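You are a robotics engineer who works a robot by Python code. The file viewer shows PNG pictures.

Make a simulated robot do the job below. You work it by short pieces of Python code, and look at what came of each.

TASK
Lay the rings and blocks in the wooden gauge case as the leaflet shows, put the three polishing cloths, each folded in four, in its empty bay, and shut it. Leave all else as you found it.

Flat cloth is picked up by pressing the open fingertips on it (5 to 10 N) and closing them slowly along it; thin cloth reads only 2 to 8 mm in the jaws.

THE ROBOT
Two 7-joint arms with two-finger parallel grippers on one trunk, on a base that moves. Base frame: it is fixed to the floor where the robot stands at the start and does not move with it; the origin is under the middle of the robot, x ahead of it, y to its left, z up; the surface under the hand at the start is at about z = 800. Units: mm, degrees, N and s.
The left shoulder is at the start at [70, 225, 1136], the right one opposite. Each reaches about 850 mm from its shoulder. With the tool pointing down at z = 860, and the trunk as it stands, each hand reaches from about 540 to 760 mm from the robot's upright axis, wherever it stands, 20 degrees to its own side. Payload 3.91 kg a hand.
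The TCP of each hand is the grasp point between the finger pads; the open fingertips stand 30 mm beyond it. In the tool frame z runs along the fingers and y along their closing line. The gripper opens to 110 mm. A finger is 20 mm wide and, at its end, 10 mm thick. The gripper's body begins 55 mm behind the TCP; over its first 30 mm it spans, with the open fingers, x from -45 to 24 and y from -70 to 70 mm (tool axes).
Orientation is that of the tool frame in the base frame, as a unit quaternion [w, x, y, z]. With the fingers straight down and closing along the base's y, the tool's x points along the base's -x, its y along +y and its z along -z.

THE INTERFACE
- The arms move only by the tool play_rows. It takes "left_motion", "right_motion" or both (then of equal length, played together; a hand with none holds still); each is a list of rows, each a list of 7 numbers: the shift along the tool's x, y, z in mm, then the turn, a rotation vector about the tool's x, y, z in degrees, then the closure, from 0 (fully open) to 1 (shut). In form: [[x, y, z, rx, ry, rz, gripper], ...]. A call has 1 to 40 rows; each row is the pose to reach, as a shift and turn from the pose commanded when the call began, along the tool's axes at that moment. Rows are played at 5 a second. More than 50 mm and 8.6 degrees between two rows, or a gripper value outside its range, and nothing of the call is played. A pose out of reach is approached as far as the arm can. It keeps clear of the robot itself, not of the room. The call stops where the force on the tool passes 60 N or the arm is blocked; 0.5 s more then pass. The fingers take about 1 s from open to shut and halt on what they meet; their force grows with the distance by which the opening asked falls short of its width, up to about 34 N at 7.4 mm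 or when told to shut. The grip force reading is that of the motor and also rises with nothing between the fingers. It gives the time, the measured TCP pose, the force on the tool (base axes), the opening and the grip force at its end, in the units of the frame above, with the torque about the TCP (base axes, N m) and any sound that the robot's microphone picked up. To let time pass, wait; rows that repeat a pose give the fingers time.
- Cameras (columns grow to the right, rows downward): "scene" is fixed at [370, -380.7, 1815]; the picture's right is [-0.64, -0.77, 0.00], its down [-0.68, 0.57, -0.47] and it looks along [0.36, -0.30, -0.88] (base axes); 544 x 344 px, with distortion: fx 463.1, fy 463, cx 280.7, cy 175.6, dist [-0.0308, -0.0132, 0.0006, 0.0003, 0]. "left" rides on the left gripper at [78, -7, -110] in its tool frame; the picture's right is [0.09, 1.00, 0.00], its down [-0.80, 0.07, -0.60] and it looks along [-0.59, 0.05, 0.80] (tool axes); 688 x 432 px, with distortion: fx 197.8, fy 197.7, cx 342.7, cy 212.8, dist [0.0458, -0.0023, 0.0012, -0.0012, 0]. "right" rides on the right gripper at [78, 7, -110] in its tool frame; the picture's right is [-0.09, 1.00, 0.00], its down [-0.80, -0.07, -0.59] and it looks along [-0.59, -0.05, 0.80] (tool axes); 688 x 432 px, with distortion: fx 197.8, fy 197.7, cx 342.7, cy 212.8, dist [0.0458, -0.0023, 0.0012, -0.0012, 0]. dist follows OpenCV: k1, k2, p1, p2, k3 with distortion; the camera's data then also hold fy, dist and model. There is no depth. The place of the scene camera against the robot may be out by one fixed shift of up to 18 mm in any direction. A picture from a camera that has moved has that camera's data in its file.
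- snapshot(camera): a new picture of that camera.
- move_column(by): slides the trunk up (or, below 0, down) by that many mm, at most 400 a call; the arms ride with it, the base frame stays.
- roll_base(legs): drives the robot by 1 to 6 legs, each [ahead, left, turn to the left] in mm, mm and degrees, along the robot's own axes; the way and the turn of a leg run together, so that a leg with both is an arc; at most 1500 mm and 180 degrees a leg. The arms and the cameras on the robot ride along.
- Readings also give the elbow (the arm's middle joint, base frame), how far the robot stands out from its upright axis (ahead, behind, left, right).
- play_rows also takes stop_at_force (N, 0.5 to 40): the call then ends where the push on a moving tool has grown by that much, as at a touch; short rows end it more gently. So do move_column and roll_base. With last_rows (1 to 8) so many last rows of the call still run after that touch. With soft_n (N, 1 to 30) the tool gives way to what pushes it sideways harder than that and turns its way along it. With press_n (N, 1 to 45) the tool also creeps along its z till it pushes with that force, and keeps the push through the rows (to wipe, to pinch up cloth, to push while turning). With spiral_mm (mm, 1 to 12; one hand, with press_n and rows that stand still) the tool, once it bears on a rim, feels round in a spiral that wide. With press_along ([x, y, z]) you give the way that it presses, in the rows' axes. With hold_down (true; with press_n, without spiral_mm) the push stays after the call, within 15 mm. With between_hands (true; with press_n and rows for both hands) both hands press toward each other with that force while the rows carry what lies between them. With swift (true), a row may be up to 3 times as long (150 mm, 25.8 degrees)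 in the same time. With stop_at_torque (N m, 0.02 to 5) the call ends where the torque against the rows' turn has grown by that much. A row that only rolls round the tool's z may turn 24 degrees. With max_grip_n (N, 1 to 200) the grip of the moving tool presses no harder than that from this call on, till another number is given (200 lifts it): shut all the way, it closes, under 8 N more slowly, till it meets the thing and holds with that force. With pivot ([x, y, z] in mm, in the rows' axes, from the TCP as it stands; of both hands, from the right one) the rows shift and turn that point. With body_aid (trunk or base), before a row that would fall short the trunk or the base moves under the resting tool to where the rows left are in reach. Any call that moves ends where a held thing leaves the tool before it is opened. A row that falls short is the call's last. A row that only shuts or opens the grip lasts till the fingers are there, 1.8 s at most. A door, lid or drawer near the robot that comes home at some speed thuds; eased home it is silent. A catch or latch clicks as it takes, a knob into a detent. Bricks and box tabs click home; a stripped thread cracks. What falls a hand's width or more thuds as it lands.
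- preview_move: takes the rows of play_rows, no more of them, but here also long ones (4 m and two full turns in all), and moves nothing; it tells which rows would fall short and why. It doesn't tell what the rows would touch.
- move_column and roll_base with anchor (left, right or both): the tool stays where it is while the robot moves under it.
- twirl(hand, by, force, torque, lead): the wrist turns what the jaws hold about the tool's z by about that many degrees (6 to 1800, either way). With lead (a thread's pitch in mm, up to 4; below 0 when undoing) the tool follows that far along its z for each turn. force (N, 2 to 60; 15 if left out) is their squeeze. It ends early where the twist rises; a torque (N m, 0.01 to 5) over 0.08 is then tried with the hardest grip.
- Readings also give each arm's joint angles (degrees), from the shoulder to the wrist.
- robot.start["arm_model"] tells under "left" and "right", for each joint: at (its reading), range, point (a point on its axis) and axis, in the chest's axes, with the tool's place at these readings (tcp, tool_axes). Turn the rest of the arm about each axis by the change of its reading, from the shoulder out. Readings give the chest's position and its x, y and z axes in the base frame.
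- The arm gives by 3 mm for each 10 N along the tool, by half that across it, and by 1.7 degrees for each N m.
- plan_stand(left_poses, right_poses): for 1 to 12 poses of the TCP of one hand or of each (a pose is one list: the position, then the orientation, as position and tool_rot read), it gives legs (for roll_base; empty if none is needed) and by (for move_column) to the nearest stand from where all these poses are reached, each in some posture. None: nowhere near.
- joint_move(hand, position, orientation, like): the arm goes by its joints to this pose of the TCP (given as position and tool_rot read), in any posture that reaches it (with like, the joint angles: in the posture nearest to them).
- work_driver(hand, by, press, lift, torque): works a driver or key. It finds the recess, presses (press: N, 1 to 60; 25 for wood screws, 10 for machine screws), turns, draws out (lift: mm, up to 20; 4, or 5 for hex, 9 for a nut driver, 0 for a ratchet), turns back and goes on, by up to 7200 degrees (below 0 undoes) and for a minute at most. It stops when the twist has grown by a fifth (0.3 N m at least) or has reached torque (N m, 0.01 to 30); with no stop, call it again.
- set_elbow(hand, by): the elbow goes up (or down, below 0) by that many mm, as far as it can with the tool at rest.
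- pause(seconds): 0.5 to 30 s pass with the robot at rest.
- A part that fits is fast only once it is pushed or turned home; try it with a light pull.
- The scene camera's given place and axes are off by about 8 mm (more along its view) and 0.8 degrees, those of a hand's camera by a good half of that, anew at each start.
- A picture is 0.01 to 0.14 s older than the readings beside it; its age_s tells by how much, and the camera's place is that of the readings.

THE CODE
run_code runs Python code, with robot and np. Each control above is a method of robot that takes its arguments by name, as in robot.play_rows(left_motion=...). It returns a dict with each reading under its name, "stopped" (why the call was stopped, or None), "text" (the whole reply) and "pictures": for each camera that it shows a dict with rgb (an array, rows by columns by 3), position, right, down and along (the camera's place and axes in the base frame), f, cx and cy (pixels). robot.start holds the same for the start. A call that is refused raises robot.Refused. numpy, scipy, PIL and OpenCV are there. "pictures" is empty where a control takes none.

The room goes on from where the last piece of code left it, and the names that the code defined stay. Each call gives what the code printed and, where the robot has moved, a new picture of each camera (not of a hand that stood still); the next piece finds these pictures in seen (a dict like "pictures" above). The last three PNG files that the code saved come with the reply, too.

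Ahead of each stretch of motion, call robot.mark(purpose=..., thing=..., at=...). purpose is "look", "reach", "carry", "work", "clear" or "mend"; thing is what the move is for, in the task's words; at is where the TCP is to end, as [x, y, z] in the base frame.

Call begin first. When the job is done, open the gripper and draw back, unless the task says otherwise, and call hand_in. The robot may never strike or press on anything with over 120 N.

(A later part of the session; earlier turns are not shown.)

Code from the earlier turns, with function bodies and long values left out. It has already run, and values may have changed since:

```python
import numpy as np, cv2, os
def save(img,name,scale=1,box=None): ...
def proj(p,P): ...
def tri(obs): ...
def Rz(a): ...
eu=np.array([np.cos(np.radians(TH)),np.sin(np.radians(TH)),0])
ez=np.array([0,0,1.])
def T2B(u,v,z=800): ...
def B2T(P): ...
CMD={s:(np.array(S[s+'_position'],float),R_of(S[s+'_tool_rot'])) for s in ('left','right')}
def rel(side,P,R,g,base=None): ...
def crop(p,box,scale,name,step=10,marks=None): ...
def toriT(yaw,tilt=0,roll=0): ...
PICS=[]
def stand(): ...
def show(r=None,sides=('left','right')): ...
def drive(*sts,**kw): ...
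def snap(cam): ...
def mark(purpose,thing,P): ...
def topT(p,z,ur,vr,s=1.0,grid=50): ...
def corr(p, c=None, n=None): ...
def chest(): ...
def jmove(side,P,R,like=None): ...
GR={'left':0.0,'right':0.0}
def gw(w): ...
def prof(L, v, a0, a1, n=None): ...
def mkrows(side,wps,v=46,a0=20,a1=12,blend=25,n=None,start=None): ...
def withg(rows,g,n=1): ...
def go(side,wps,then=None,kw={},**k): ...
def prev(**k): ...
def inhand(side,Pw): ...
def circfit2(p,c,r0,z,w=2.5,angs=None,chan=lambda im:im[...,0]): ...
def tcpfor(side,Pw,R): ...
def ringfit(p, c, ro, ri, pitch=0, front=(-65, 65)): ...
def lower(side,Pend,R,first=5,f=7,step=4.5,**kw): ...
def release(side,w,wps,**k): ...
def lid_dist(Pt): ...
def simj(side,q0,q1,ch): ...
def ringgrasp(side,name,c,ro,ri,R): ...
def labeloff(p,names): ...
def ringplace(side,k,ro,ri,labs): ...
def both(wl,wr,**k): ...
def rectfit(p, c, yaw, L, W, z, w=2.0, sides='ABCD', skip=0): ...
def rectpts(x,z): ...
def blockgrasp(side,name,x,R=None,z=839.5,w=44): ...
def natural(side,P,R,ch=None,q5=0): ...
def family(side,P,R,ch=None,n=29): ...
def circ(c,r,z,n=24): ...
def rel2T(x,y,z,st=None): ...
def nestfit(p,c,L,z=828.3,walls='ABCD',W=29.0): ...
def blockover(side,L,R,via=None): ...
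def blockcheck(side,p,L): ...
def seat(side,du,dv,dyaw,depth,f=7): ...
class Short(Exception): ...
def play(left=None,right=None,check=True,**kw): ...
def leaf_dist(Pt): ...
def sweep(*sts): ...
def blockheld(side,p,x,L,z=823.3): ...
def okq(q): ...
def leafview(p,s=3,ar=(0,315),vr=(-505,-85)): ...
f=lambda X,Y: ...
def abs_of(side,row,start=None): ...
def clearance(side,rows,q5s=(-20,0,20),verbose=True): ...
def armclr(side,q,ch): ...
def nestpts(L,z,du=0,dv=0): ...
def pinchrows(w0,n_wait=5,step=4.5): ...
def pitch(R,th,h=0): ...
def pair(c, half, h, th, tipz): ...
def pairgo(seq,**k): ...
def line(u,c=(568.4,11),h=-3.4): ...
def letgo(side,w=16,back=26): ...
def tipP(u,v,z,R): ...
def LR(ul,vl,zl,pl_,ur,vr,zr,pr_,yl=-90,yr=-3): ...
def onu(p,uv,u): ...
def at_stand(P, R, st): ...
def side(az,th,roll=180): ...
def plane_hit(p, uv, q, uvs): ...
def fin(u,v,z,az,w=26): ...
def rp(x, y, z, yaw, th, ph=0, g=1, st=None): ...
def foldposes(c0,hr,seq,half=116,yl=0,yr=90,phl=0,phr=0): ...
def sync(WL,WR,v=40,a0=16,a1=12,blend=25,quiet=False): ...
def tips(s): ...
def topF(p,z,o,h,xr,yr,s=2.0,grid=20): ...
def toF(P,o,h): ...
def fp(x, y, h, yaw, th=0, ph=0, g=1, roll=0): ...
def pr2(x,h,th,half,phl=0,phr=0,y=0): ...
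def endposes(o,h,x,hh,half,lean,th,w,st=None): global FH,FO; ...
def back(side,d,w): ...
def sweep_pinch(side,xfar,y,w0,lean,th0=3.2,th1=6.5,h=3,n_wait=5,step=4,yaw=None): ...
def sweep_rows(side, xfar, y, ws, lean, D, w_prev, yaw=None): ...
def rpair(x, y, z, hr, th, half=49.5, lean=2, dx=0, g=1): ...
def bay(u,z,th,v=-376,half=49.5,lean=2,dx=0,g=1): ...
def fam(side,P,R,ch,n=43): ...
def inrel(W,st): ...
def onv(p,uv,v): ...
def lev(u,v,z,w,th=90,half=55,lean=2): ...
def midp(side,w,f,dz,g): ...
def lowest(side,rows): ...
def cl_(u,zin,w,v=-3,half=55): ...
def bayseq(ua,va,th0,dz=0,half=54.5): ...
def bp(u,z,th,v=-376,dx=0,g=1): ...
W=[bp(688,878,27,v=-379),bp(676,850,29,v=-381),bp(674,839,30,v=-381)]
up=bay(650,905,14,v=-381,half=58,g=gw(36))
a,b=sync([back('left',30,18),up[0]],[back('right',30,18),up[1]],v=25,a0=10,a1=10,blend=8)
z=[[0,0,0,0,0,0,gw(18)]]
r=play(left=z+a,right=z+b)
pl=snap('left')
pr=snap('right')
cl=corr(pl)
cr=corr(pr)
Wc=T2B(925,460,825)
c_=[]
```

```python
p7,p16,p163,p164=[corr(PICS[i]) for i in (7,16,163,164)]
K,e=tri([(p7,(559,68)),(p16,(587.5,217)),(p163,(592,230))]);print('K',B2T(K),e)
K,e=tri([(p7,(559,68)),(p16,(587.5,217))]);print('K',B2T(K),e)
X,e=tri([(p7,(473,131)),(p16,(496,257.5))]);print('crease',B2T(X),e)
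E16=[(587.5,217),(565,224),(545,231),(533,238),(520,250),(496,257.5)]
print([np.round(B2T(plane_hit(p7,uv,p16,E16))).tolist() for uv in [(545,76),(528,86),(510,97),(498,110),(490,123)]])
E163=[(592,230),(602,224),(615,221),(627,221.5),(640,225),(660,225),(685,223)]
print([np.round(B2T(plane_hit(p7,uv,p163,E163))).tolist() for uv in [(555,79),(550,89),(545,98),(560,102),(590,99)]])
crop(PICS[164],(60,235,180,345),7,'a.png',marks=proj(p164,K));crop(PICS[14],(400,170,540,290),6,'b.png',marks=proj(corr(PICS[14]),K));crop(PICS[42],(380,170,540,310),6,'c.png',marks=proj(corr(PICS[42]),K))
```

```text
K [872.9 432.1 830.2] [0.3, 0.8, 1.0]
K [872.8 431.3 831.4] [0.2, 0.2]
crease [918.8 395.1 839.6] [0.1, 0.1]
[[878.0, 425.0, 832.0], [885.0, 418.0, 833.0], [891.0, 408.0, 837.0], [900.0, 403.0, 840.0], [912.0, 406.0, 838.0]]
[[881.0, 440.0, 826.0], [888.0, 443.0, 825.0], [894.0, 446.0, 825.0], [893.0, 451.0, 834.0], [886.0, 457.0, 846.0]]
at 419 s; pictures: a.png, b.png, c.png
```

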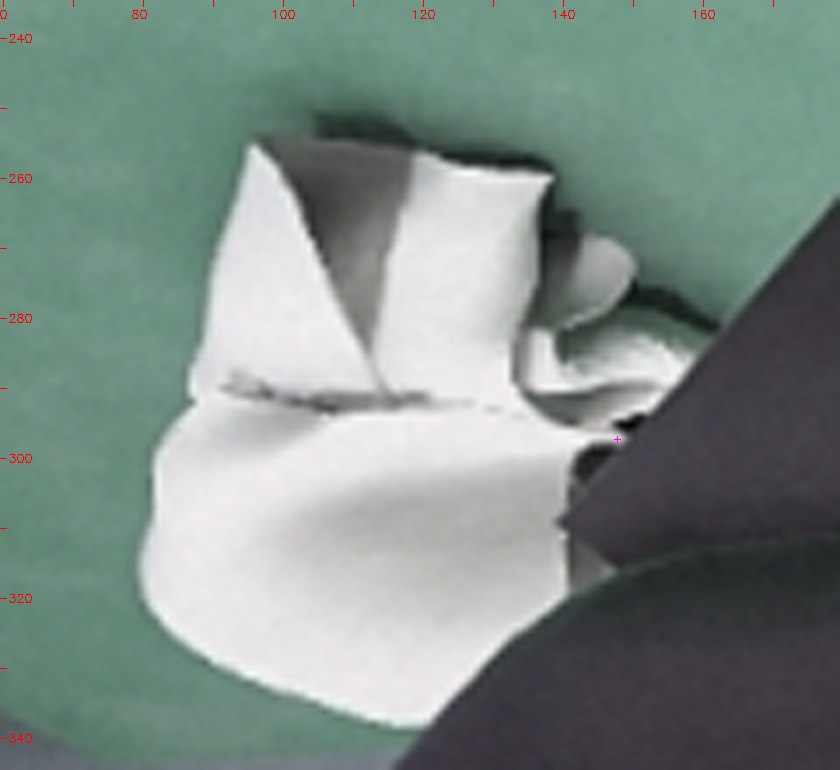

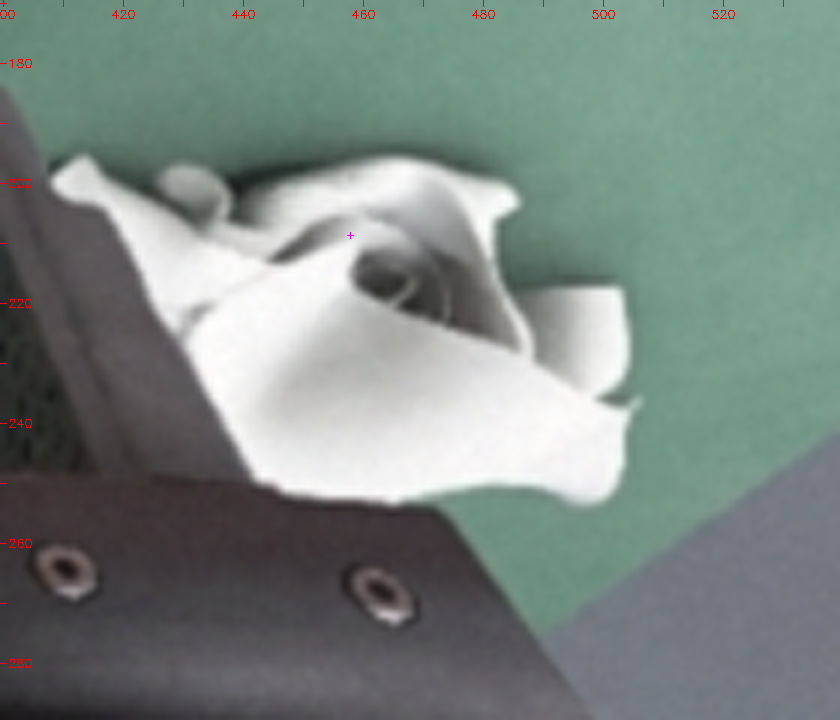

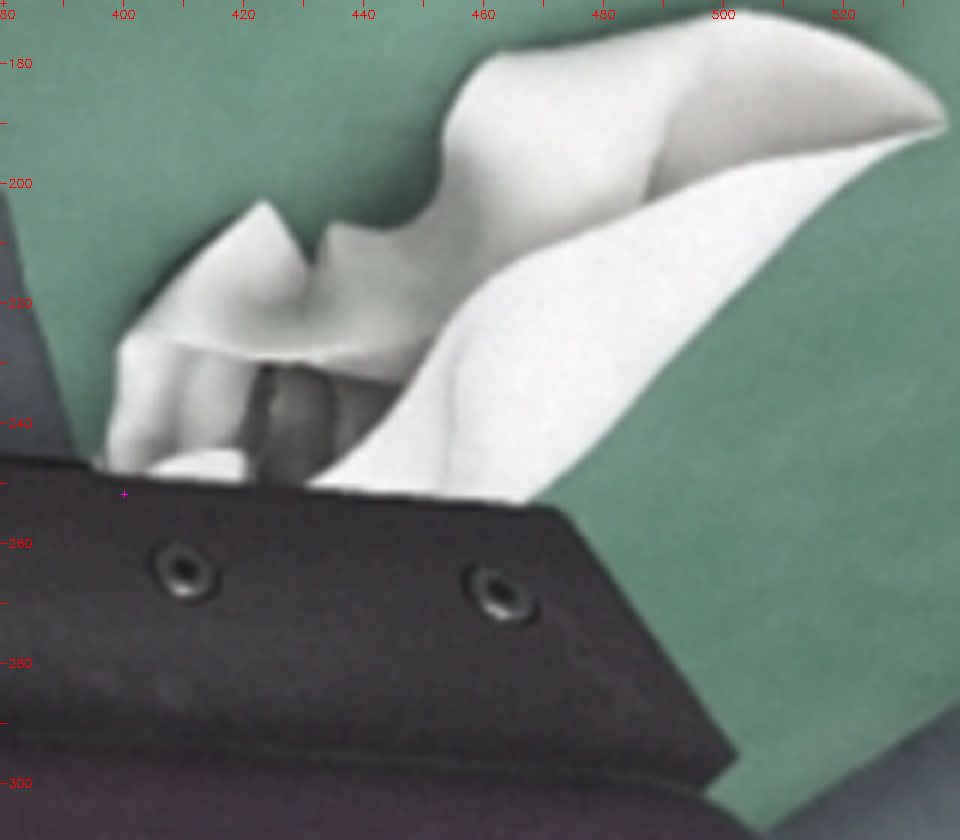

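```python
S9=(255,265,6)
RK=pitch(toriT(-8-90),52,-8);fK=Rz(-8)@eu
def kpose(d,z,w):
    # the lower finger's inner tip edge is d beyond the corner, at height z
    low=T2B(873,431,z)+d*fK;up=RK[:,1]*np.sign(RK[2,1]);return (low+up*w/2-30*RK[:,2],RK,gw(w))
wl=inrel([kpose(-55,872,30)],S9)
wr=[rp(470,-110,950,55,45,15,gw(40)),rp(420,-95,985,30,80,30,gw(40))]
a,b=sync([midp('left',wl[0],0.5,15,gw(32))]+wl,wr);prev(left=a,right=b)
print(B2T(wl[0][0]),lowest('left',a),lowest('right',b))
print(fam('right',wr[1][0],wr[1][1],chest())[::2])
```

```text
rows 16 tips apart 116..285 end 285
every row is in reach
[ 663.7 -253.5  902.3] [888, 886, 883, 881, 878, 876, 873, 870, 864, 858, 853, 847, 842, 837, 834, 832] [889, 891, 894, 897, 901, 906, 911, 917, 924, 932, 939, 930, 922, 919, 912, 909]
[[-40, -4, 5, 121, -36, -2, -5], [-40, 4, 1, 122, -28, 0, -1], [-40, 12, -4, 122, -20, 1, 3], [-39, 19, -9, 122, -12, 2, 6], [-38, 27, -14, 122, -4, 2, 10], [-35, 34, -20, 122, 4, 2, 14], [-31, 41, -27, 122, 12, 2, 18], [-26, 47, -35, 122, 20, 1, 22], [-18, 53, -46, 122, 28, 0, 26], [-8, 57, -59, 121, 36, -2, 29], [7, 60, -76, 120, 44, -4, 33], [23, 61, -96, 120, 52, -7, 37], [39, 59, -115, 119, 60, -11, 40], [52, 54, -131, 118, 68, -14, 43], [157, 130, 140, 122, 24, 0, 24]]
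at 419 s; pictures: scene
```

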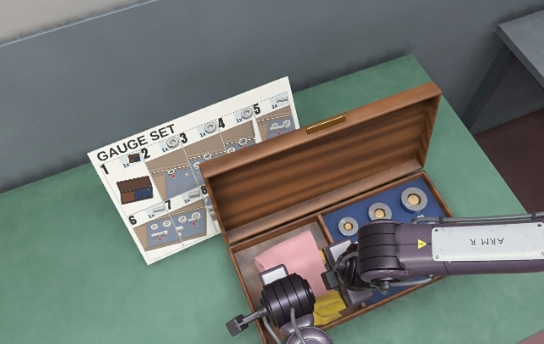

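```python
print(stand(), chest())
print(S9, K if 'K' in globals() else None)
print(np.round(RK,3))
print(np.round(np.array(a)[[0,-1]],1), len(a))
print(tips('left'),tips('right'))
```

```text
(np.float64(99.2827494716479), np.float64(-371.7508650391415), 0.10000000000000142) (array([ -14.8, -387.8, 1340.4]), array([[ 1. ,  0.3,  0. ],
       [-0.3,  1. , -0. ],
       [-0. ,  0. ,  1. ]]))
(255, 265, 6) [962.1 148.9 831.4]
[[ 0.4  0.6  0.7]
 [ 0.9 -0.3 -0.3]
 [-0.   0.8 -0.6]]
[[  2.    0.6   0.   -1.1  -0.2   0.4   0.7]
 [ 70.   12.1  33.7 -37.4  -5.5  12.5   0.7]] 16
[ 522.9 -503.8  905.5] [ 487.5 -614.   905. ]
at 419 s; pictures: none, as the robot has not moved
```

```python
p=snap('scene')
save(p['rgb'],'sc.png',2)
pl=snap('left');pr_=snap('right')
save(pl['rgb'],'l.png',1.5);save(pr_['rgb'],'r.png',1.5)
```

```text
at 419 s; pictures: sc.png, l.png, r.png
```

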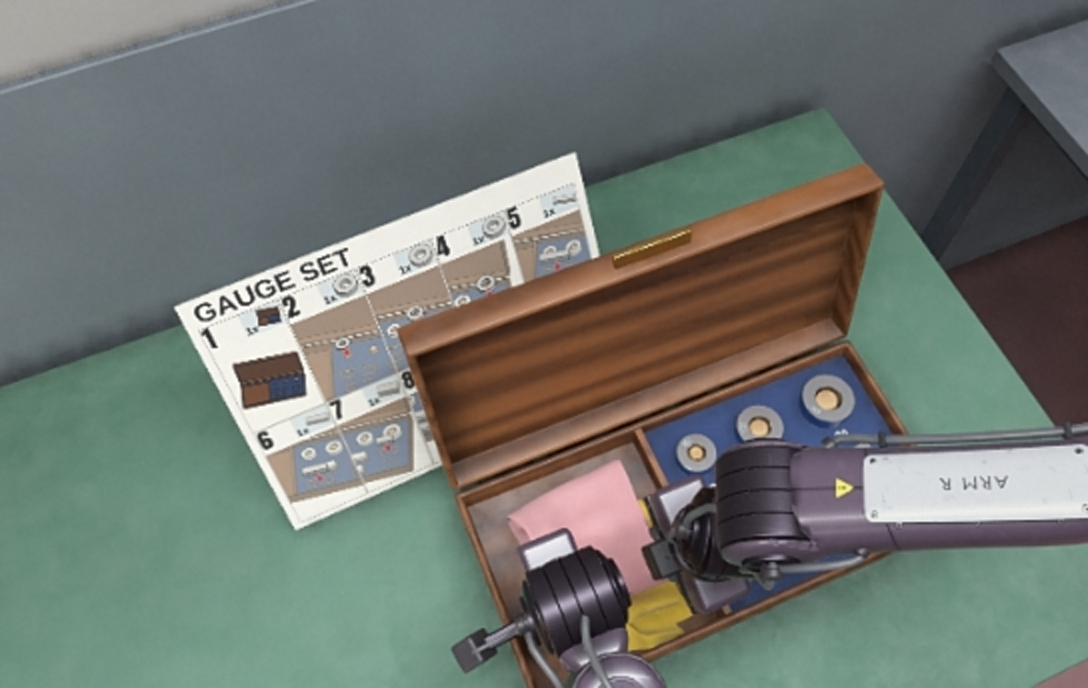

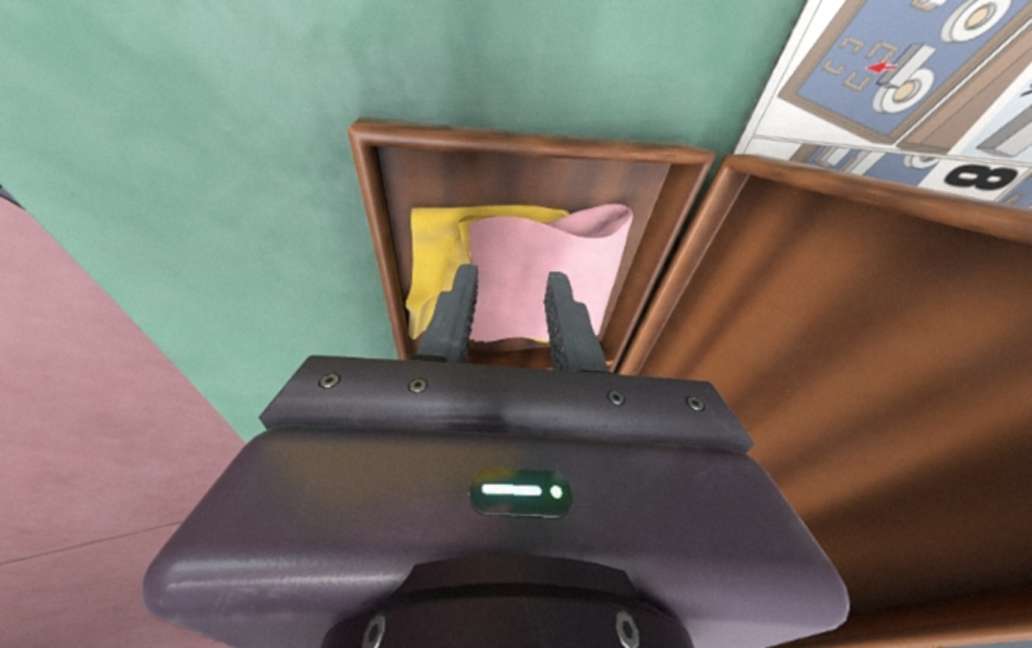

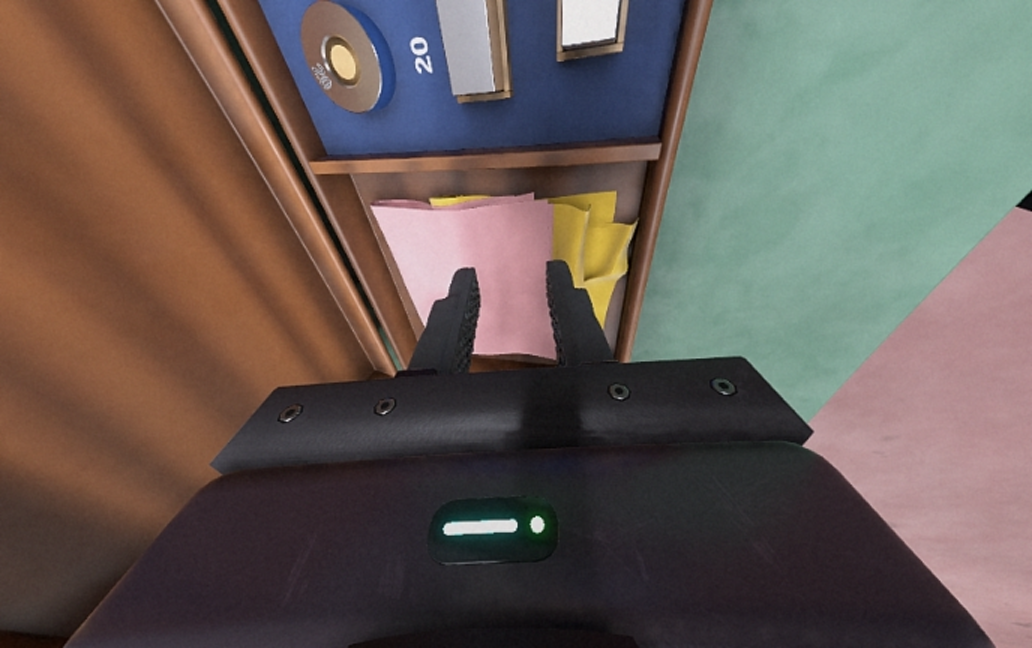

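```python
WL=inrel([kpose(-55,895,30)],S9)
WR=[rp(420,-95,985,30,80,30,g=gw(30))]
print(B2T(WL[0][0]+30*WL[0][1][:,2]),B2T(WR[0][0]+30*WR[0][1][:,2]))
a,b=both(WL,WR)
print(len(a),lowest('left',a),lowest('right',b))
print(robot.preview_move(left_motion=a,right_motion=b)['text'])
```

```text
[ 686.6 -259.2  906.8] [ 519.4 -466.   985. ]
14 [887, 884, 880, 877, 873, 870, 867, 865, 862, 860, 858, 856, 856, 855] [889, 891, 894, 899, 904, 910, 918, 926, 932, 924, 917, 912, 911, 909]
every row is in reach
at 419 s; pictures: scene
```

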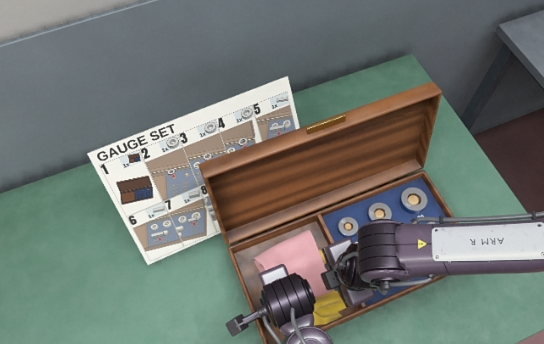

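```python
mark('reach','white polishing cloth',kpose(-55,895,30)[0])
r=play(a,b)
c=sweep(S9)
if c>35:
    r=drive(S9)
show(r)
pl=snap('left');pr_=snap('right')
Kp=T2B(873,431,831)
print(proj(pl,Kp),proj(pr_,Kp))
```

```text
clearance lid, leaflet {'left': [109.0, 152.0], 'right': [212.0, 246.0]} axis to table leg 342
t 426.5 stopped None stand [247.6 271.1   6.5] chest z 1340.7
  left T [798.1 453.7 924.9] yaw -97.1 z [0.78, -0.098, -0.618] w 30.9 gf 0.1 F [-2.8  1.6 -1.1] q [-6, -6, -6, 98, -4, -42, -98]
  right T [655.2 207.5 990.3] yaw 36.7 z [0.79, 0.589, -0.173] w 31.2 gf 0.1 F [-0.4  2.8  2.4] q [46, 57, -124, 119, 64, -12, 41]
[[319.4 159. ]] [[366.1  41.3]]
at 427 s; pictures: scene, right, left
```

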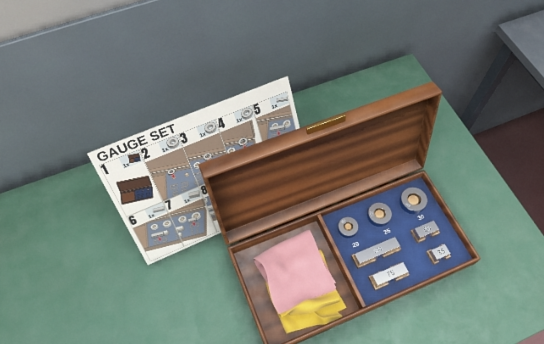

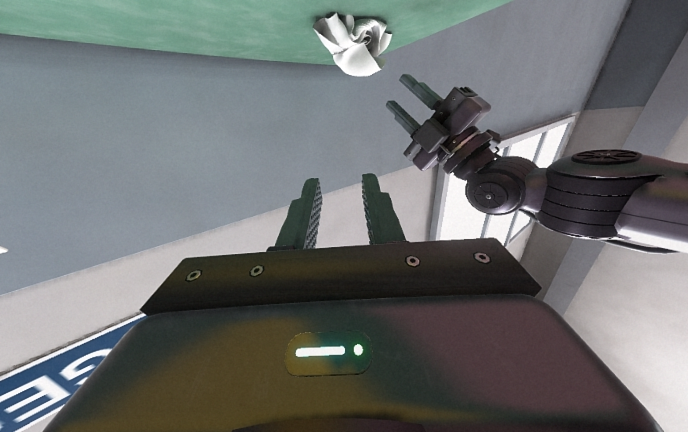

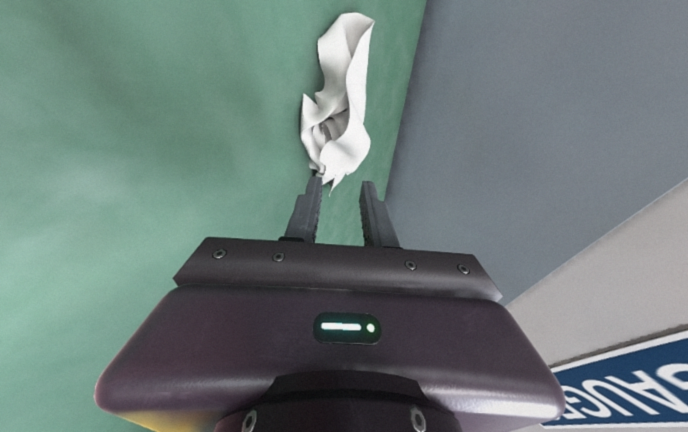

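```python
pl=snap('left');pr_=snap('right')
crop(pl,(270,0,410,210),5,'l.png',marks=proj(pl,Kp))
crop(pr_,(300,0,410,90),9,'r.png',marks=proj(pr_,Kp))
print(B2T(pl['position']),B2T(pr_['position']))
```

```text
[717.5 542.7 988.5] [553.4 140.8 931.9]
at 427 s; pictures: l.png, r.png
```

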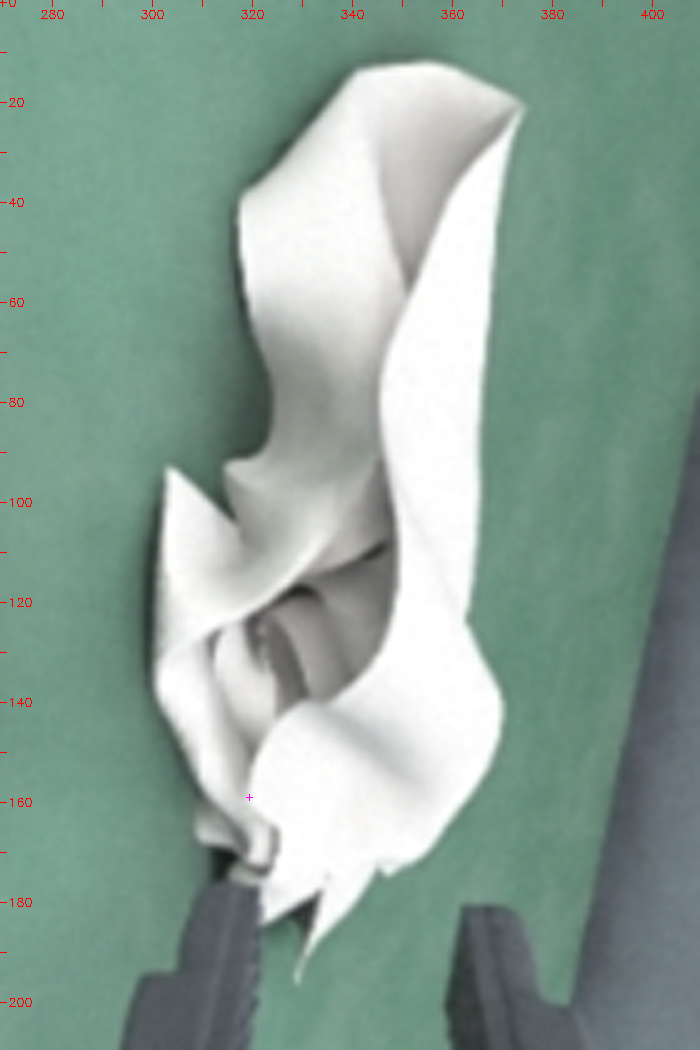

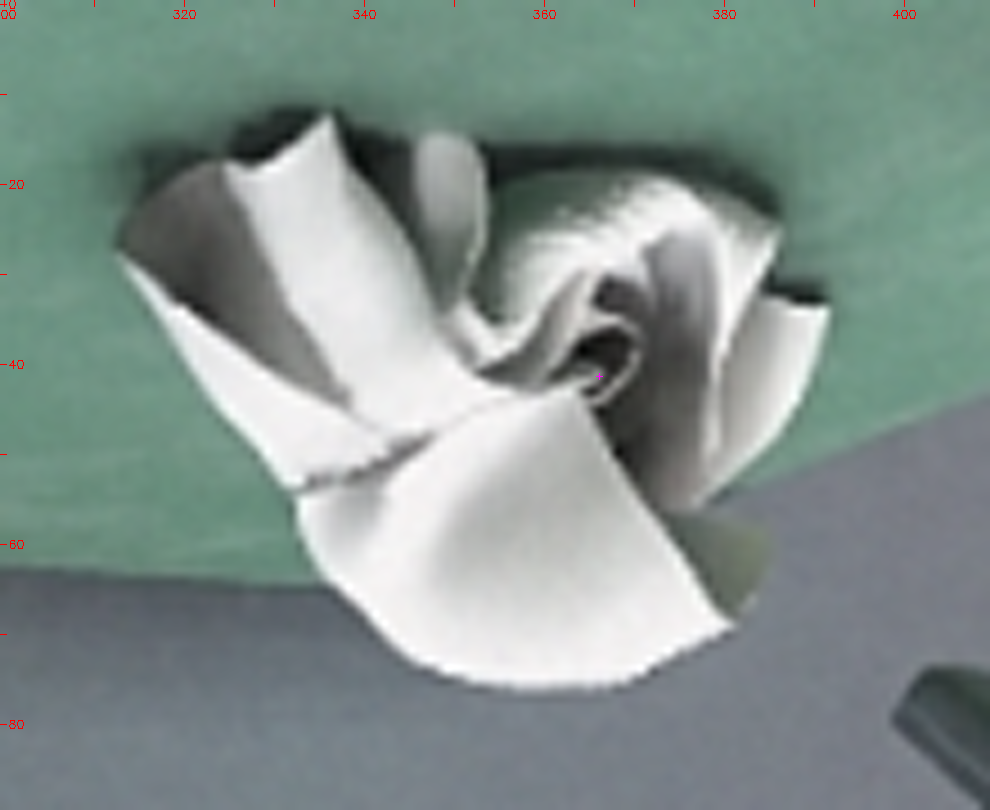

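```python
def vview(p,C,w=140,h=110,s=3.0,marks=None,grid=20):
    # upright view of p's picture on the plane through C that faces the camera
    o=p['position'];d=C-o;d=d/np.linalg.norm(d);rr=np.cross(d,ez);rr/=np.linalg.norm(rr);up=np.cross(rr,d)
    xs=np.arange(-w,w,1/s);ys=np.arange(h,-h,-1/s);X,Y=np.meshgrid(xs,ys)
    uv=proj(p,C+X.reshape(-1,1)*rr+Y.reshape(-1,1)*up).astype(np.float32)
    im=np.ascontiguousarray(cv2.remap(p['rgb'],uv[:,0].reshape(X.shape),uv[:,1].reshape(X.shape),cv2.INTER_CUBIC))
    def to(P):
        e=P-o;Q=o+e*((C-o)@d)/(e@d);return (int(((Q-C)@rr+w)*s),int((h-(Q-C)@up)*s))
    if marks is not None:
        for i,P in enumerate(marks):
            cv2.drawMarker(im,to(P),(255,0,255),cv2.MARKER_CROSS,9,1);cv2.putText(im,str(i),tuple(np.array(to(P))+[4,-4]),0,0.45,(255,0,255),1)
    def pix(c,r): return proj(p,C+(c/s-w)*rr+(h-r/s)*up)[0]
    return im,pix
C=T2B(915,460,830)
il,pixl=vview(pl,C,marks=[Kp]);ir,pixr=vview(pr_,C,marks=[Kp])
def gam(im,g=2.2): return (255*(im/255.)**g).astype(np.uint8)
save(gam(il),'l.png');save(gam(ir),'r.png')
for k,v in list(globals().items()):
    if isinstance(v,dict) and 'rgb' in v and 'position' in v:
        uv=proj(v,C)[0]
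        if 0<uv[0]<688 and 0<uv[1]<432: print(k,B2T(v['position']),np.round(uv))
```

```text
pr [ 609.9 -521.9 1035.3] [304. 361.]
pl [717.5 542.7 988.5] [341. 124.]
cr [ 610.9 -517.7 1031. ] [303. 363.]
lc_ [ 537.9 -361.8 1005.7] [553. 330.]
pw1 [ 748.8  605.7 1011. ] [443. 242.]
pr0 [ 599.4 -517.6  954.2] [312. 364.]
cr0 [ 198.7 -138.2  904.6] [369. 219.]
p7 [ 833.1  274.4 1011.1] [543. 127.]
p16 [781.8 254.  930.2] [569. 251.]
p163 [ 546.8  551.5 1017.6] [653. 217.]
p164 [ 569.2  152.8 1011.1] [131. 308.]
pr_ [553.4 140.8 931.9] [363.  50.]
at 427 s; pictures: l.png, r.png
```

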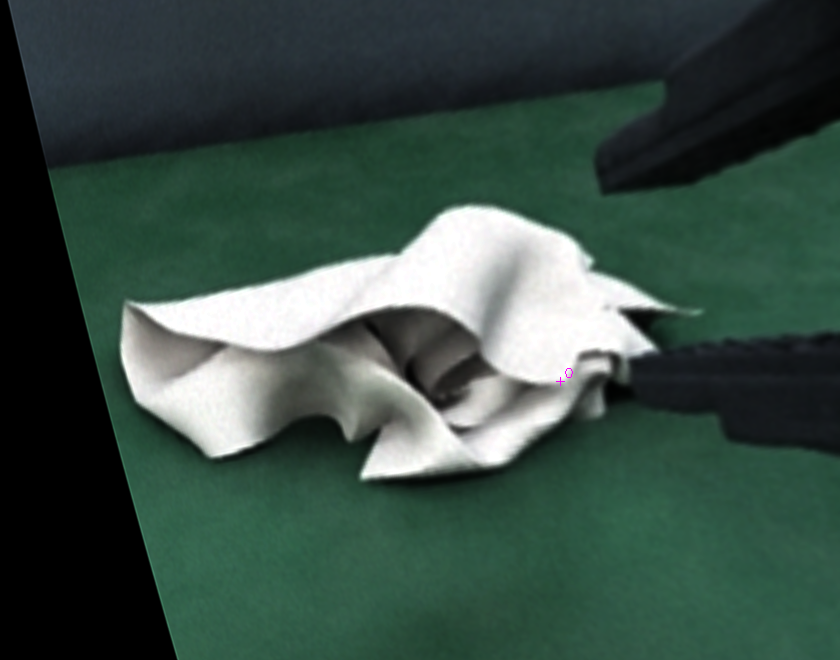

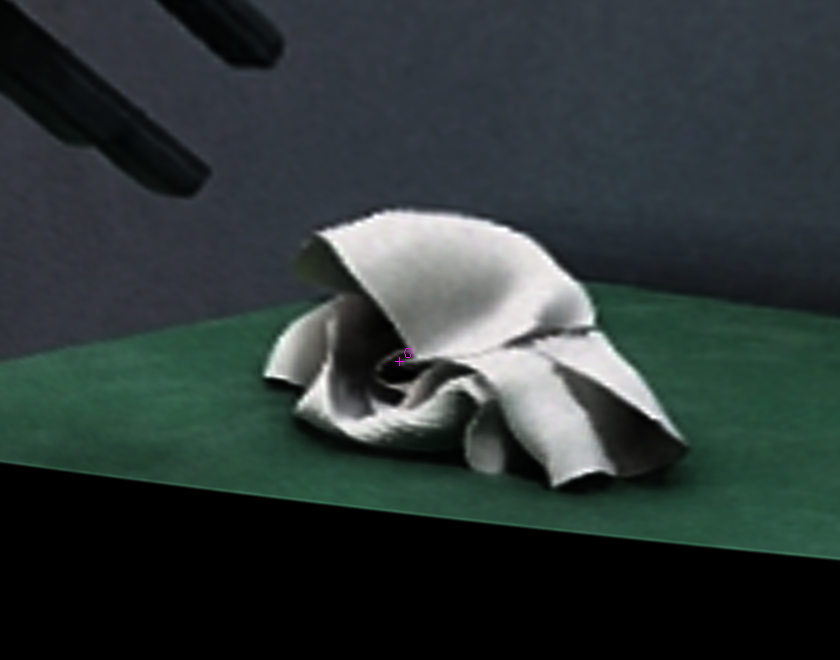

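```python
plw,prw=pl,pr_
ims=[]
PIX={}
for k in ['pw1','p7','p16','p163']:
    im,px=vview(globals()[k],C,marks=[Kp],s=2.5,w=140,h=100);PIX[k]=px
    ims.append(gam(im))
save(np.vstack([np.hstack(ims[:2]),np.hstack(ims[2:])]),'old.png')
```

```text
at 427 s; pictures: old.png
```

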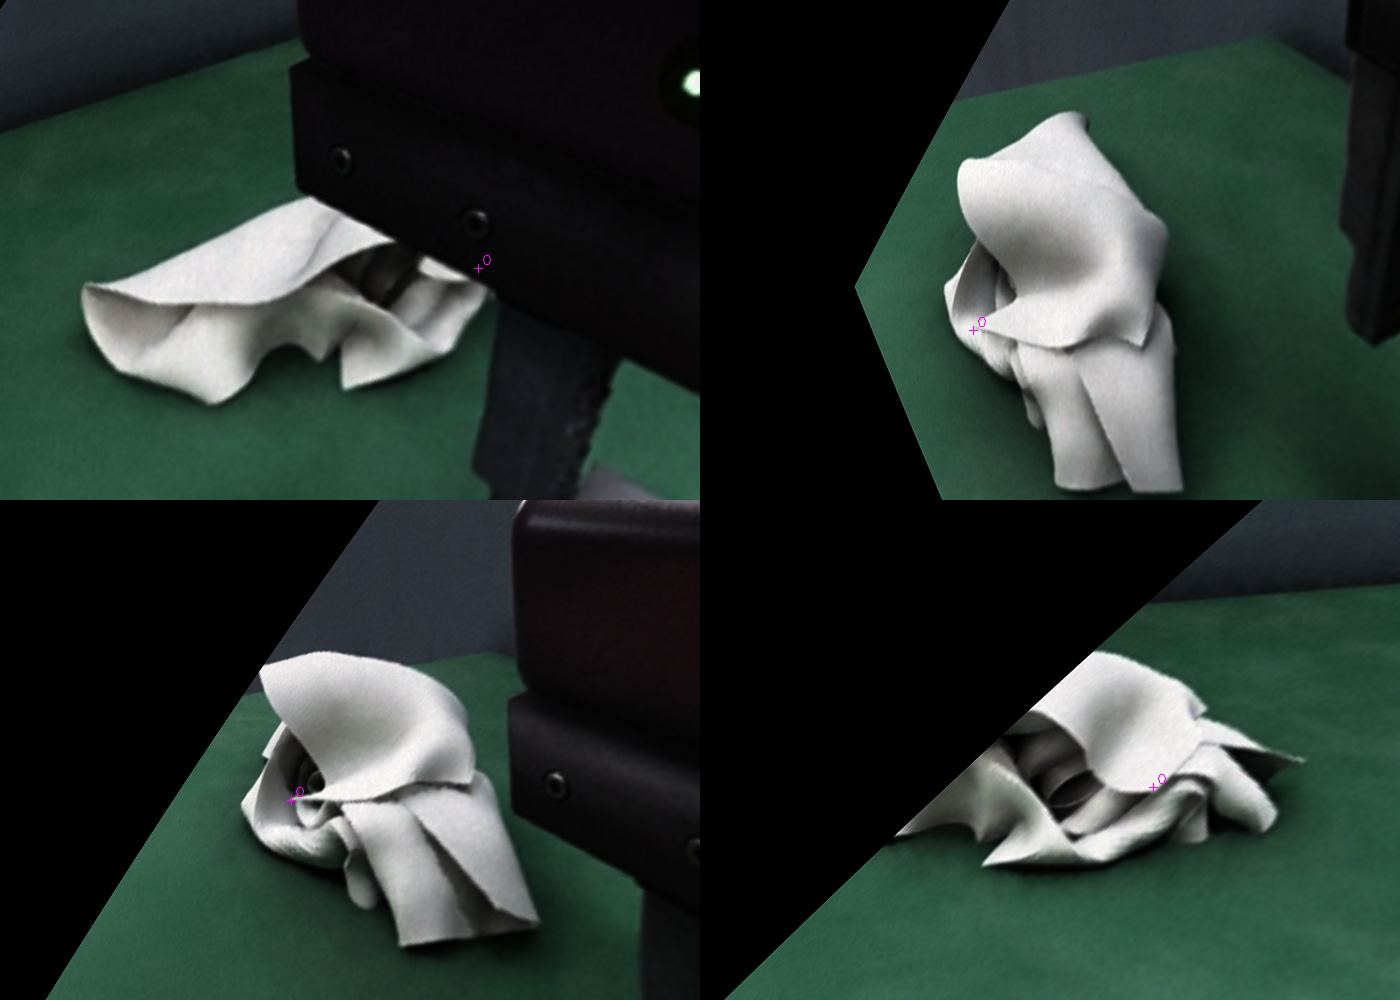

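```python
ims=[]
for k in ['plw','prw','p7','p16']:
    im,px=vview(globals()[k],Kp+[0,0,0],marks=None,s=7,w=50,h=36);PIX[k]=px
    im=gam(im,3.0 if k=='plw' else 1.6).copy()
    cv2.circle(im,(350,252),9,(255,0,255),1)
    ims.append(im)
save(np.vstack([np.hstack(ims[:2]),np.hstack(ims[2:])]),'old.png')
```

```text
at 427 s; pictures: old.png
```

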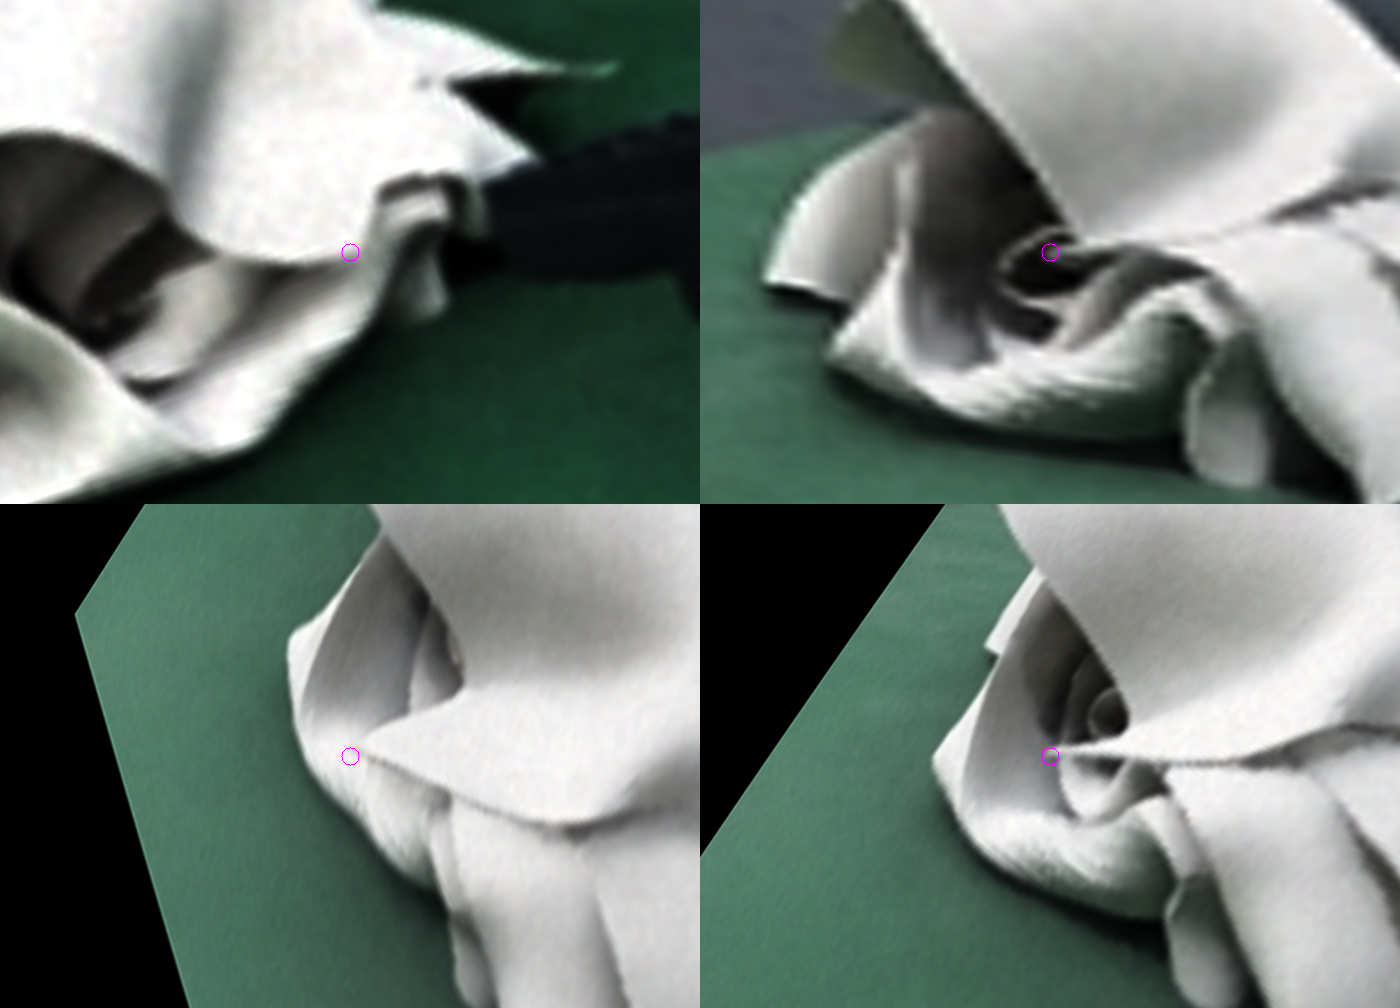

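```python
W=[kpose(-32,850,30),kpose(-12,826.5,30)]
a=mkrows('left',W,v=30,a1=7,blend=20)
print(lowest('left',a))
mark('reach','white polishing cloth',kpose(20,826,30)[0])
r=play(a)
show(r,['left'])
pl=snap('left');pr_=snap('right')
ims=[]
for k in ['pl','pr_']:
    im,px=vview(globals()[k],Kp,marks=None,s=7,w=50,h=45);PIX[k]=px
    im=gam(im,2.0 if k=='pl' else 1.2).copy()
    cv2.circle(im,(350,315),9,(255,0,255),1)
    ims.append(im)
save(np.hstack(ims),'old.png')
```

```text
[839, 818, 802, 792, 787]
t 428.0 stopped None stand [247.7 271.2   6.5] chest z 1340.7
  | left joints allow a turn about the tool's z of: [210.0, 0.0]
  left T [846.4 434.3 856.6] yaw -98.2 z [0.779, -0.11, -0.617] w 30.9 gf 0.1 F [-2.8  1.5  0.2] q [5, -6, -7, 76, -2, -30, -98]
at 428 s; pictures: scene, left, old.png
```

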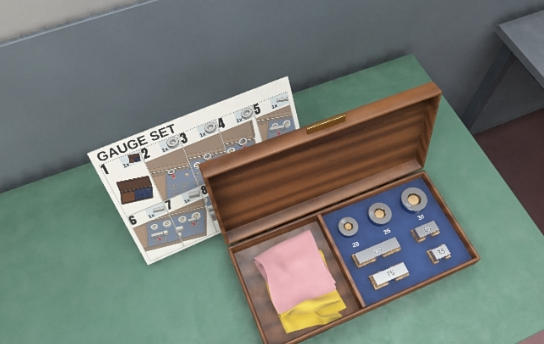

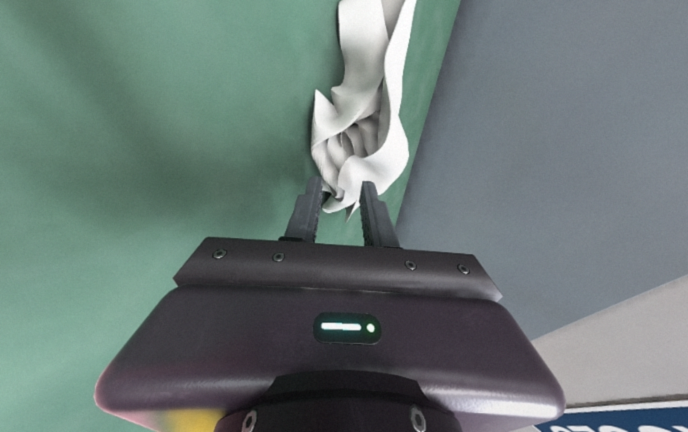

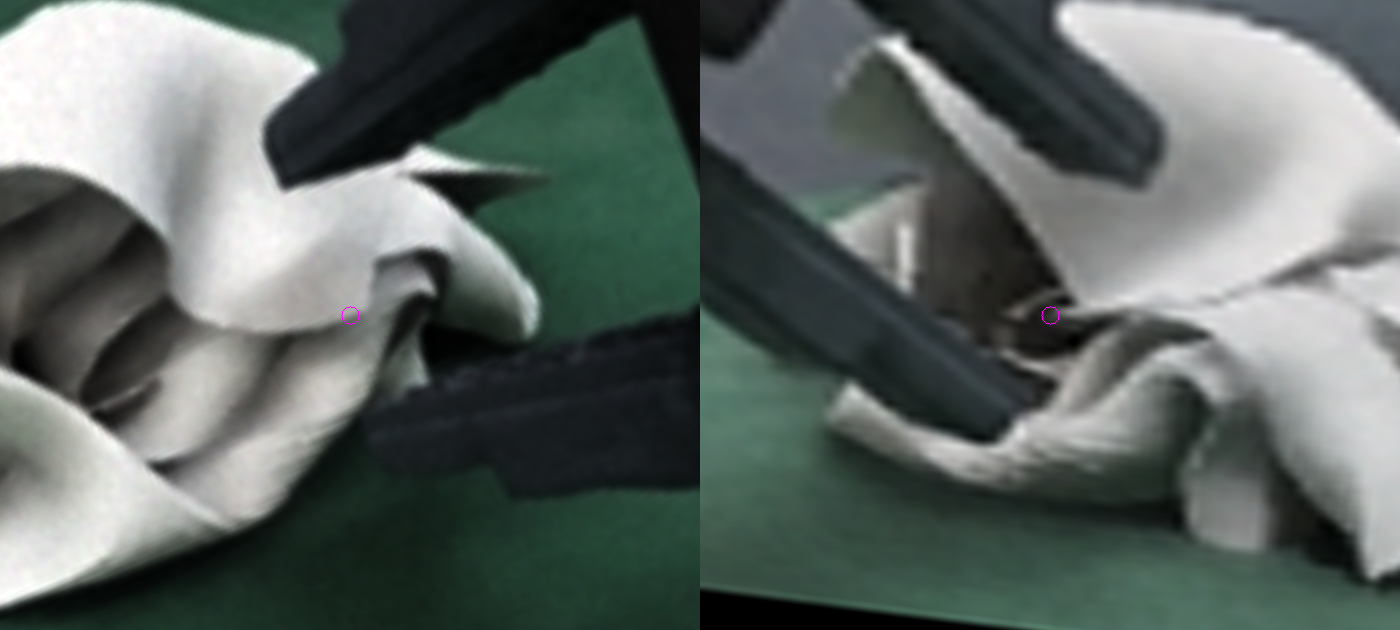

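```python
seq=[(-4,826.5,30),(6,826.5,30),(15,826.5,28),(21,826.5,24),(22,826.5,17),(22,826.5,10)]
a=[rel('left',*kpose(*s)) for s in seq]
P,R,g=kpose(22,826.5,0)
a+=[rel('left',kpose(22,826.5,3)[0],R,1.0)]+[rel('left',P,R,1.0)]*2
r=play(a)
show(r,['left'])
pl=snap('left');pr_=snap('right')
ims=[]
for k in ['pl','pr_']:
    im,px=vview(globals()[k],Kp,marks=None,s=7,w=50,h=45);PIX[k]=px
    im=gam(im,1.5 if k=='pl' else 1.2).copy()
    ims.append(im)
save(np.hstack(ims),'old.png')
```

```text
t 429.9 stopped None stand [247.7 271.2   6.5] chest z 1340.9
  | left joints allow a turn about the tool's z of: [210.0, 0.0]
  left T [871.7 431.  844.8] yaw -98.0 z [0.782, -0.111, -0.614] w 2.1 gf 34.1 F [-0.1  1.1  0.8] q [11, -7, -6, 67, -2, -27, -98]
at 430 s; pictures: scene, left, old.png
```

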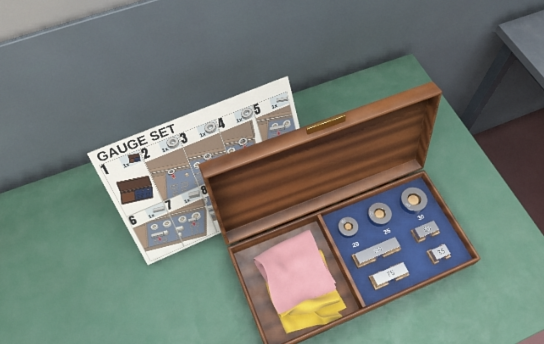

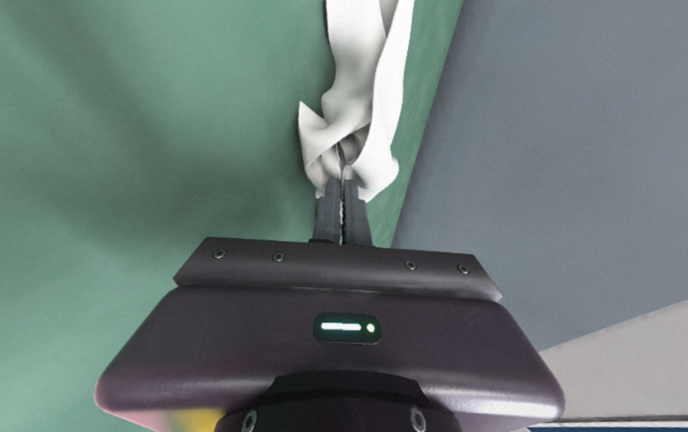

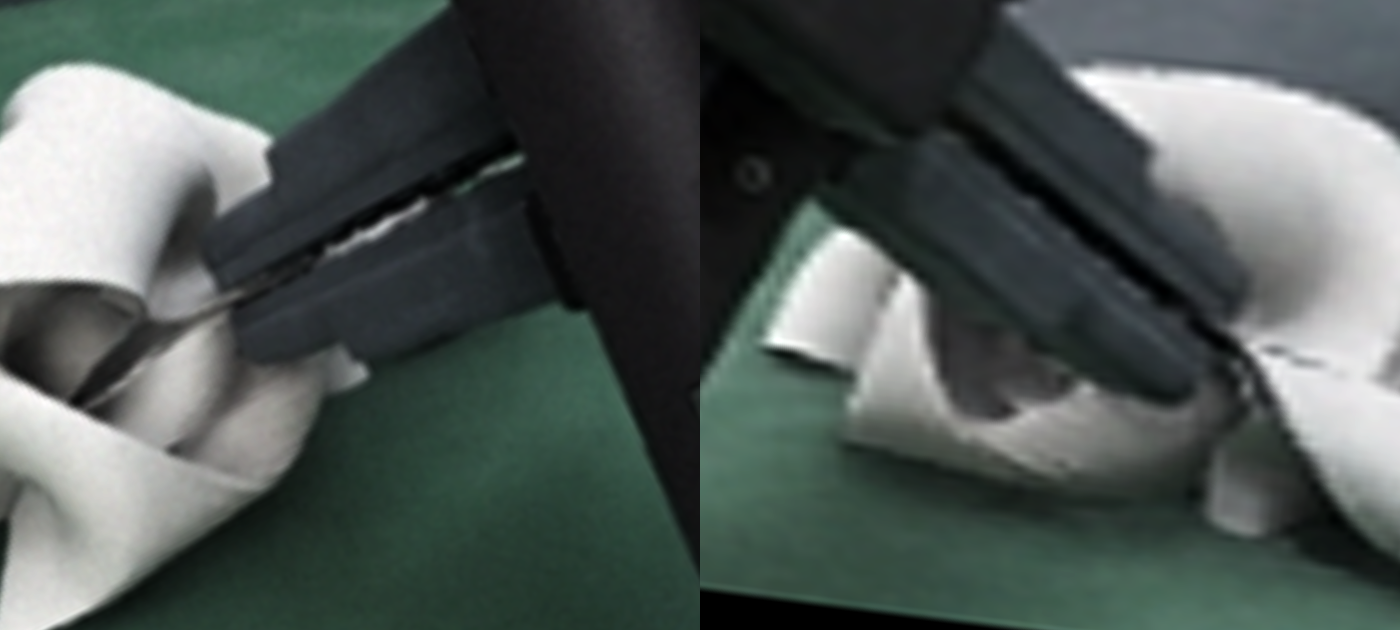

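```python
P,R=CMD['left']
Wh=rp(580,20,1215,-90,75,0)
W=[(P+T2B(0,0,70),R,1),midp('left',Wh,0.45,70,1),Wh]
a=mkrows('left',W,v=34,a0=12,a1=5,blend=50)
print(len(a));mark('work','white polishing cloth',Wh[0])
r=play(a)
show(r,['left'])
```

```text
16
t 433.8 stopped None stand [247.6 271.2   6.5] chest z 1340.9
  | left joints allow a turn about the tool's z of: [50.0, 0.0]
  left T [ 794.3  353.4 1223.5] yaw -83.1 z [0.958, 0.111, -0.265] w 2.1 gf 34.5 F [-2.8  1.2 -0.4] q [21, -6, -50, 115, 74, -47, -128]
at 434 s; pictures: scene, left
```

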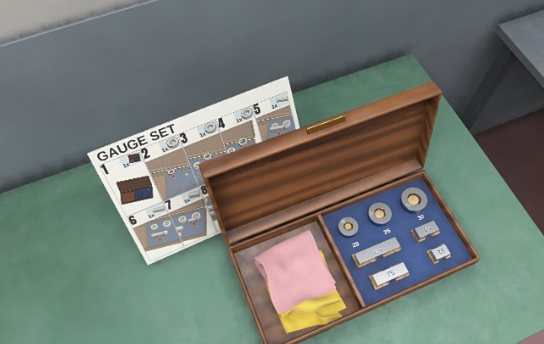

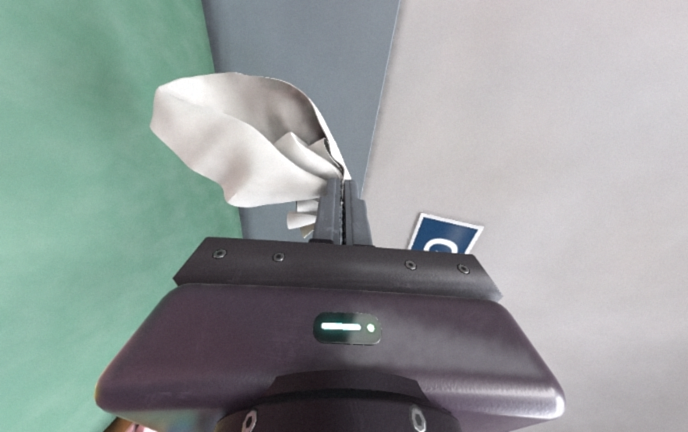

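```python
pl=snap('left');pr_=snap('right')
tl=tips('left');Cc=tl+[0,0,-70]
ims=[]
for k in ['pl','pr_']:
    im,px=vview(globals()[k],Cc,marks=[tl],s=2.5,w=140,h=170);PIX[k]=px
    ims.append(gam(im,1.4))
save(np.hstack(ims),'old.png');save(pr_['rgb'],'r.png',1.5)
```

```text
at 434 s; pictures: old.png, r.png
```

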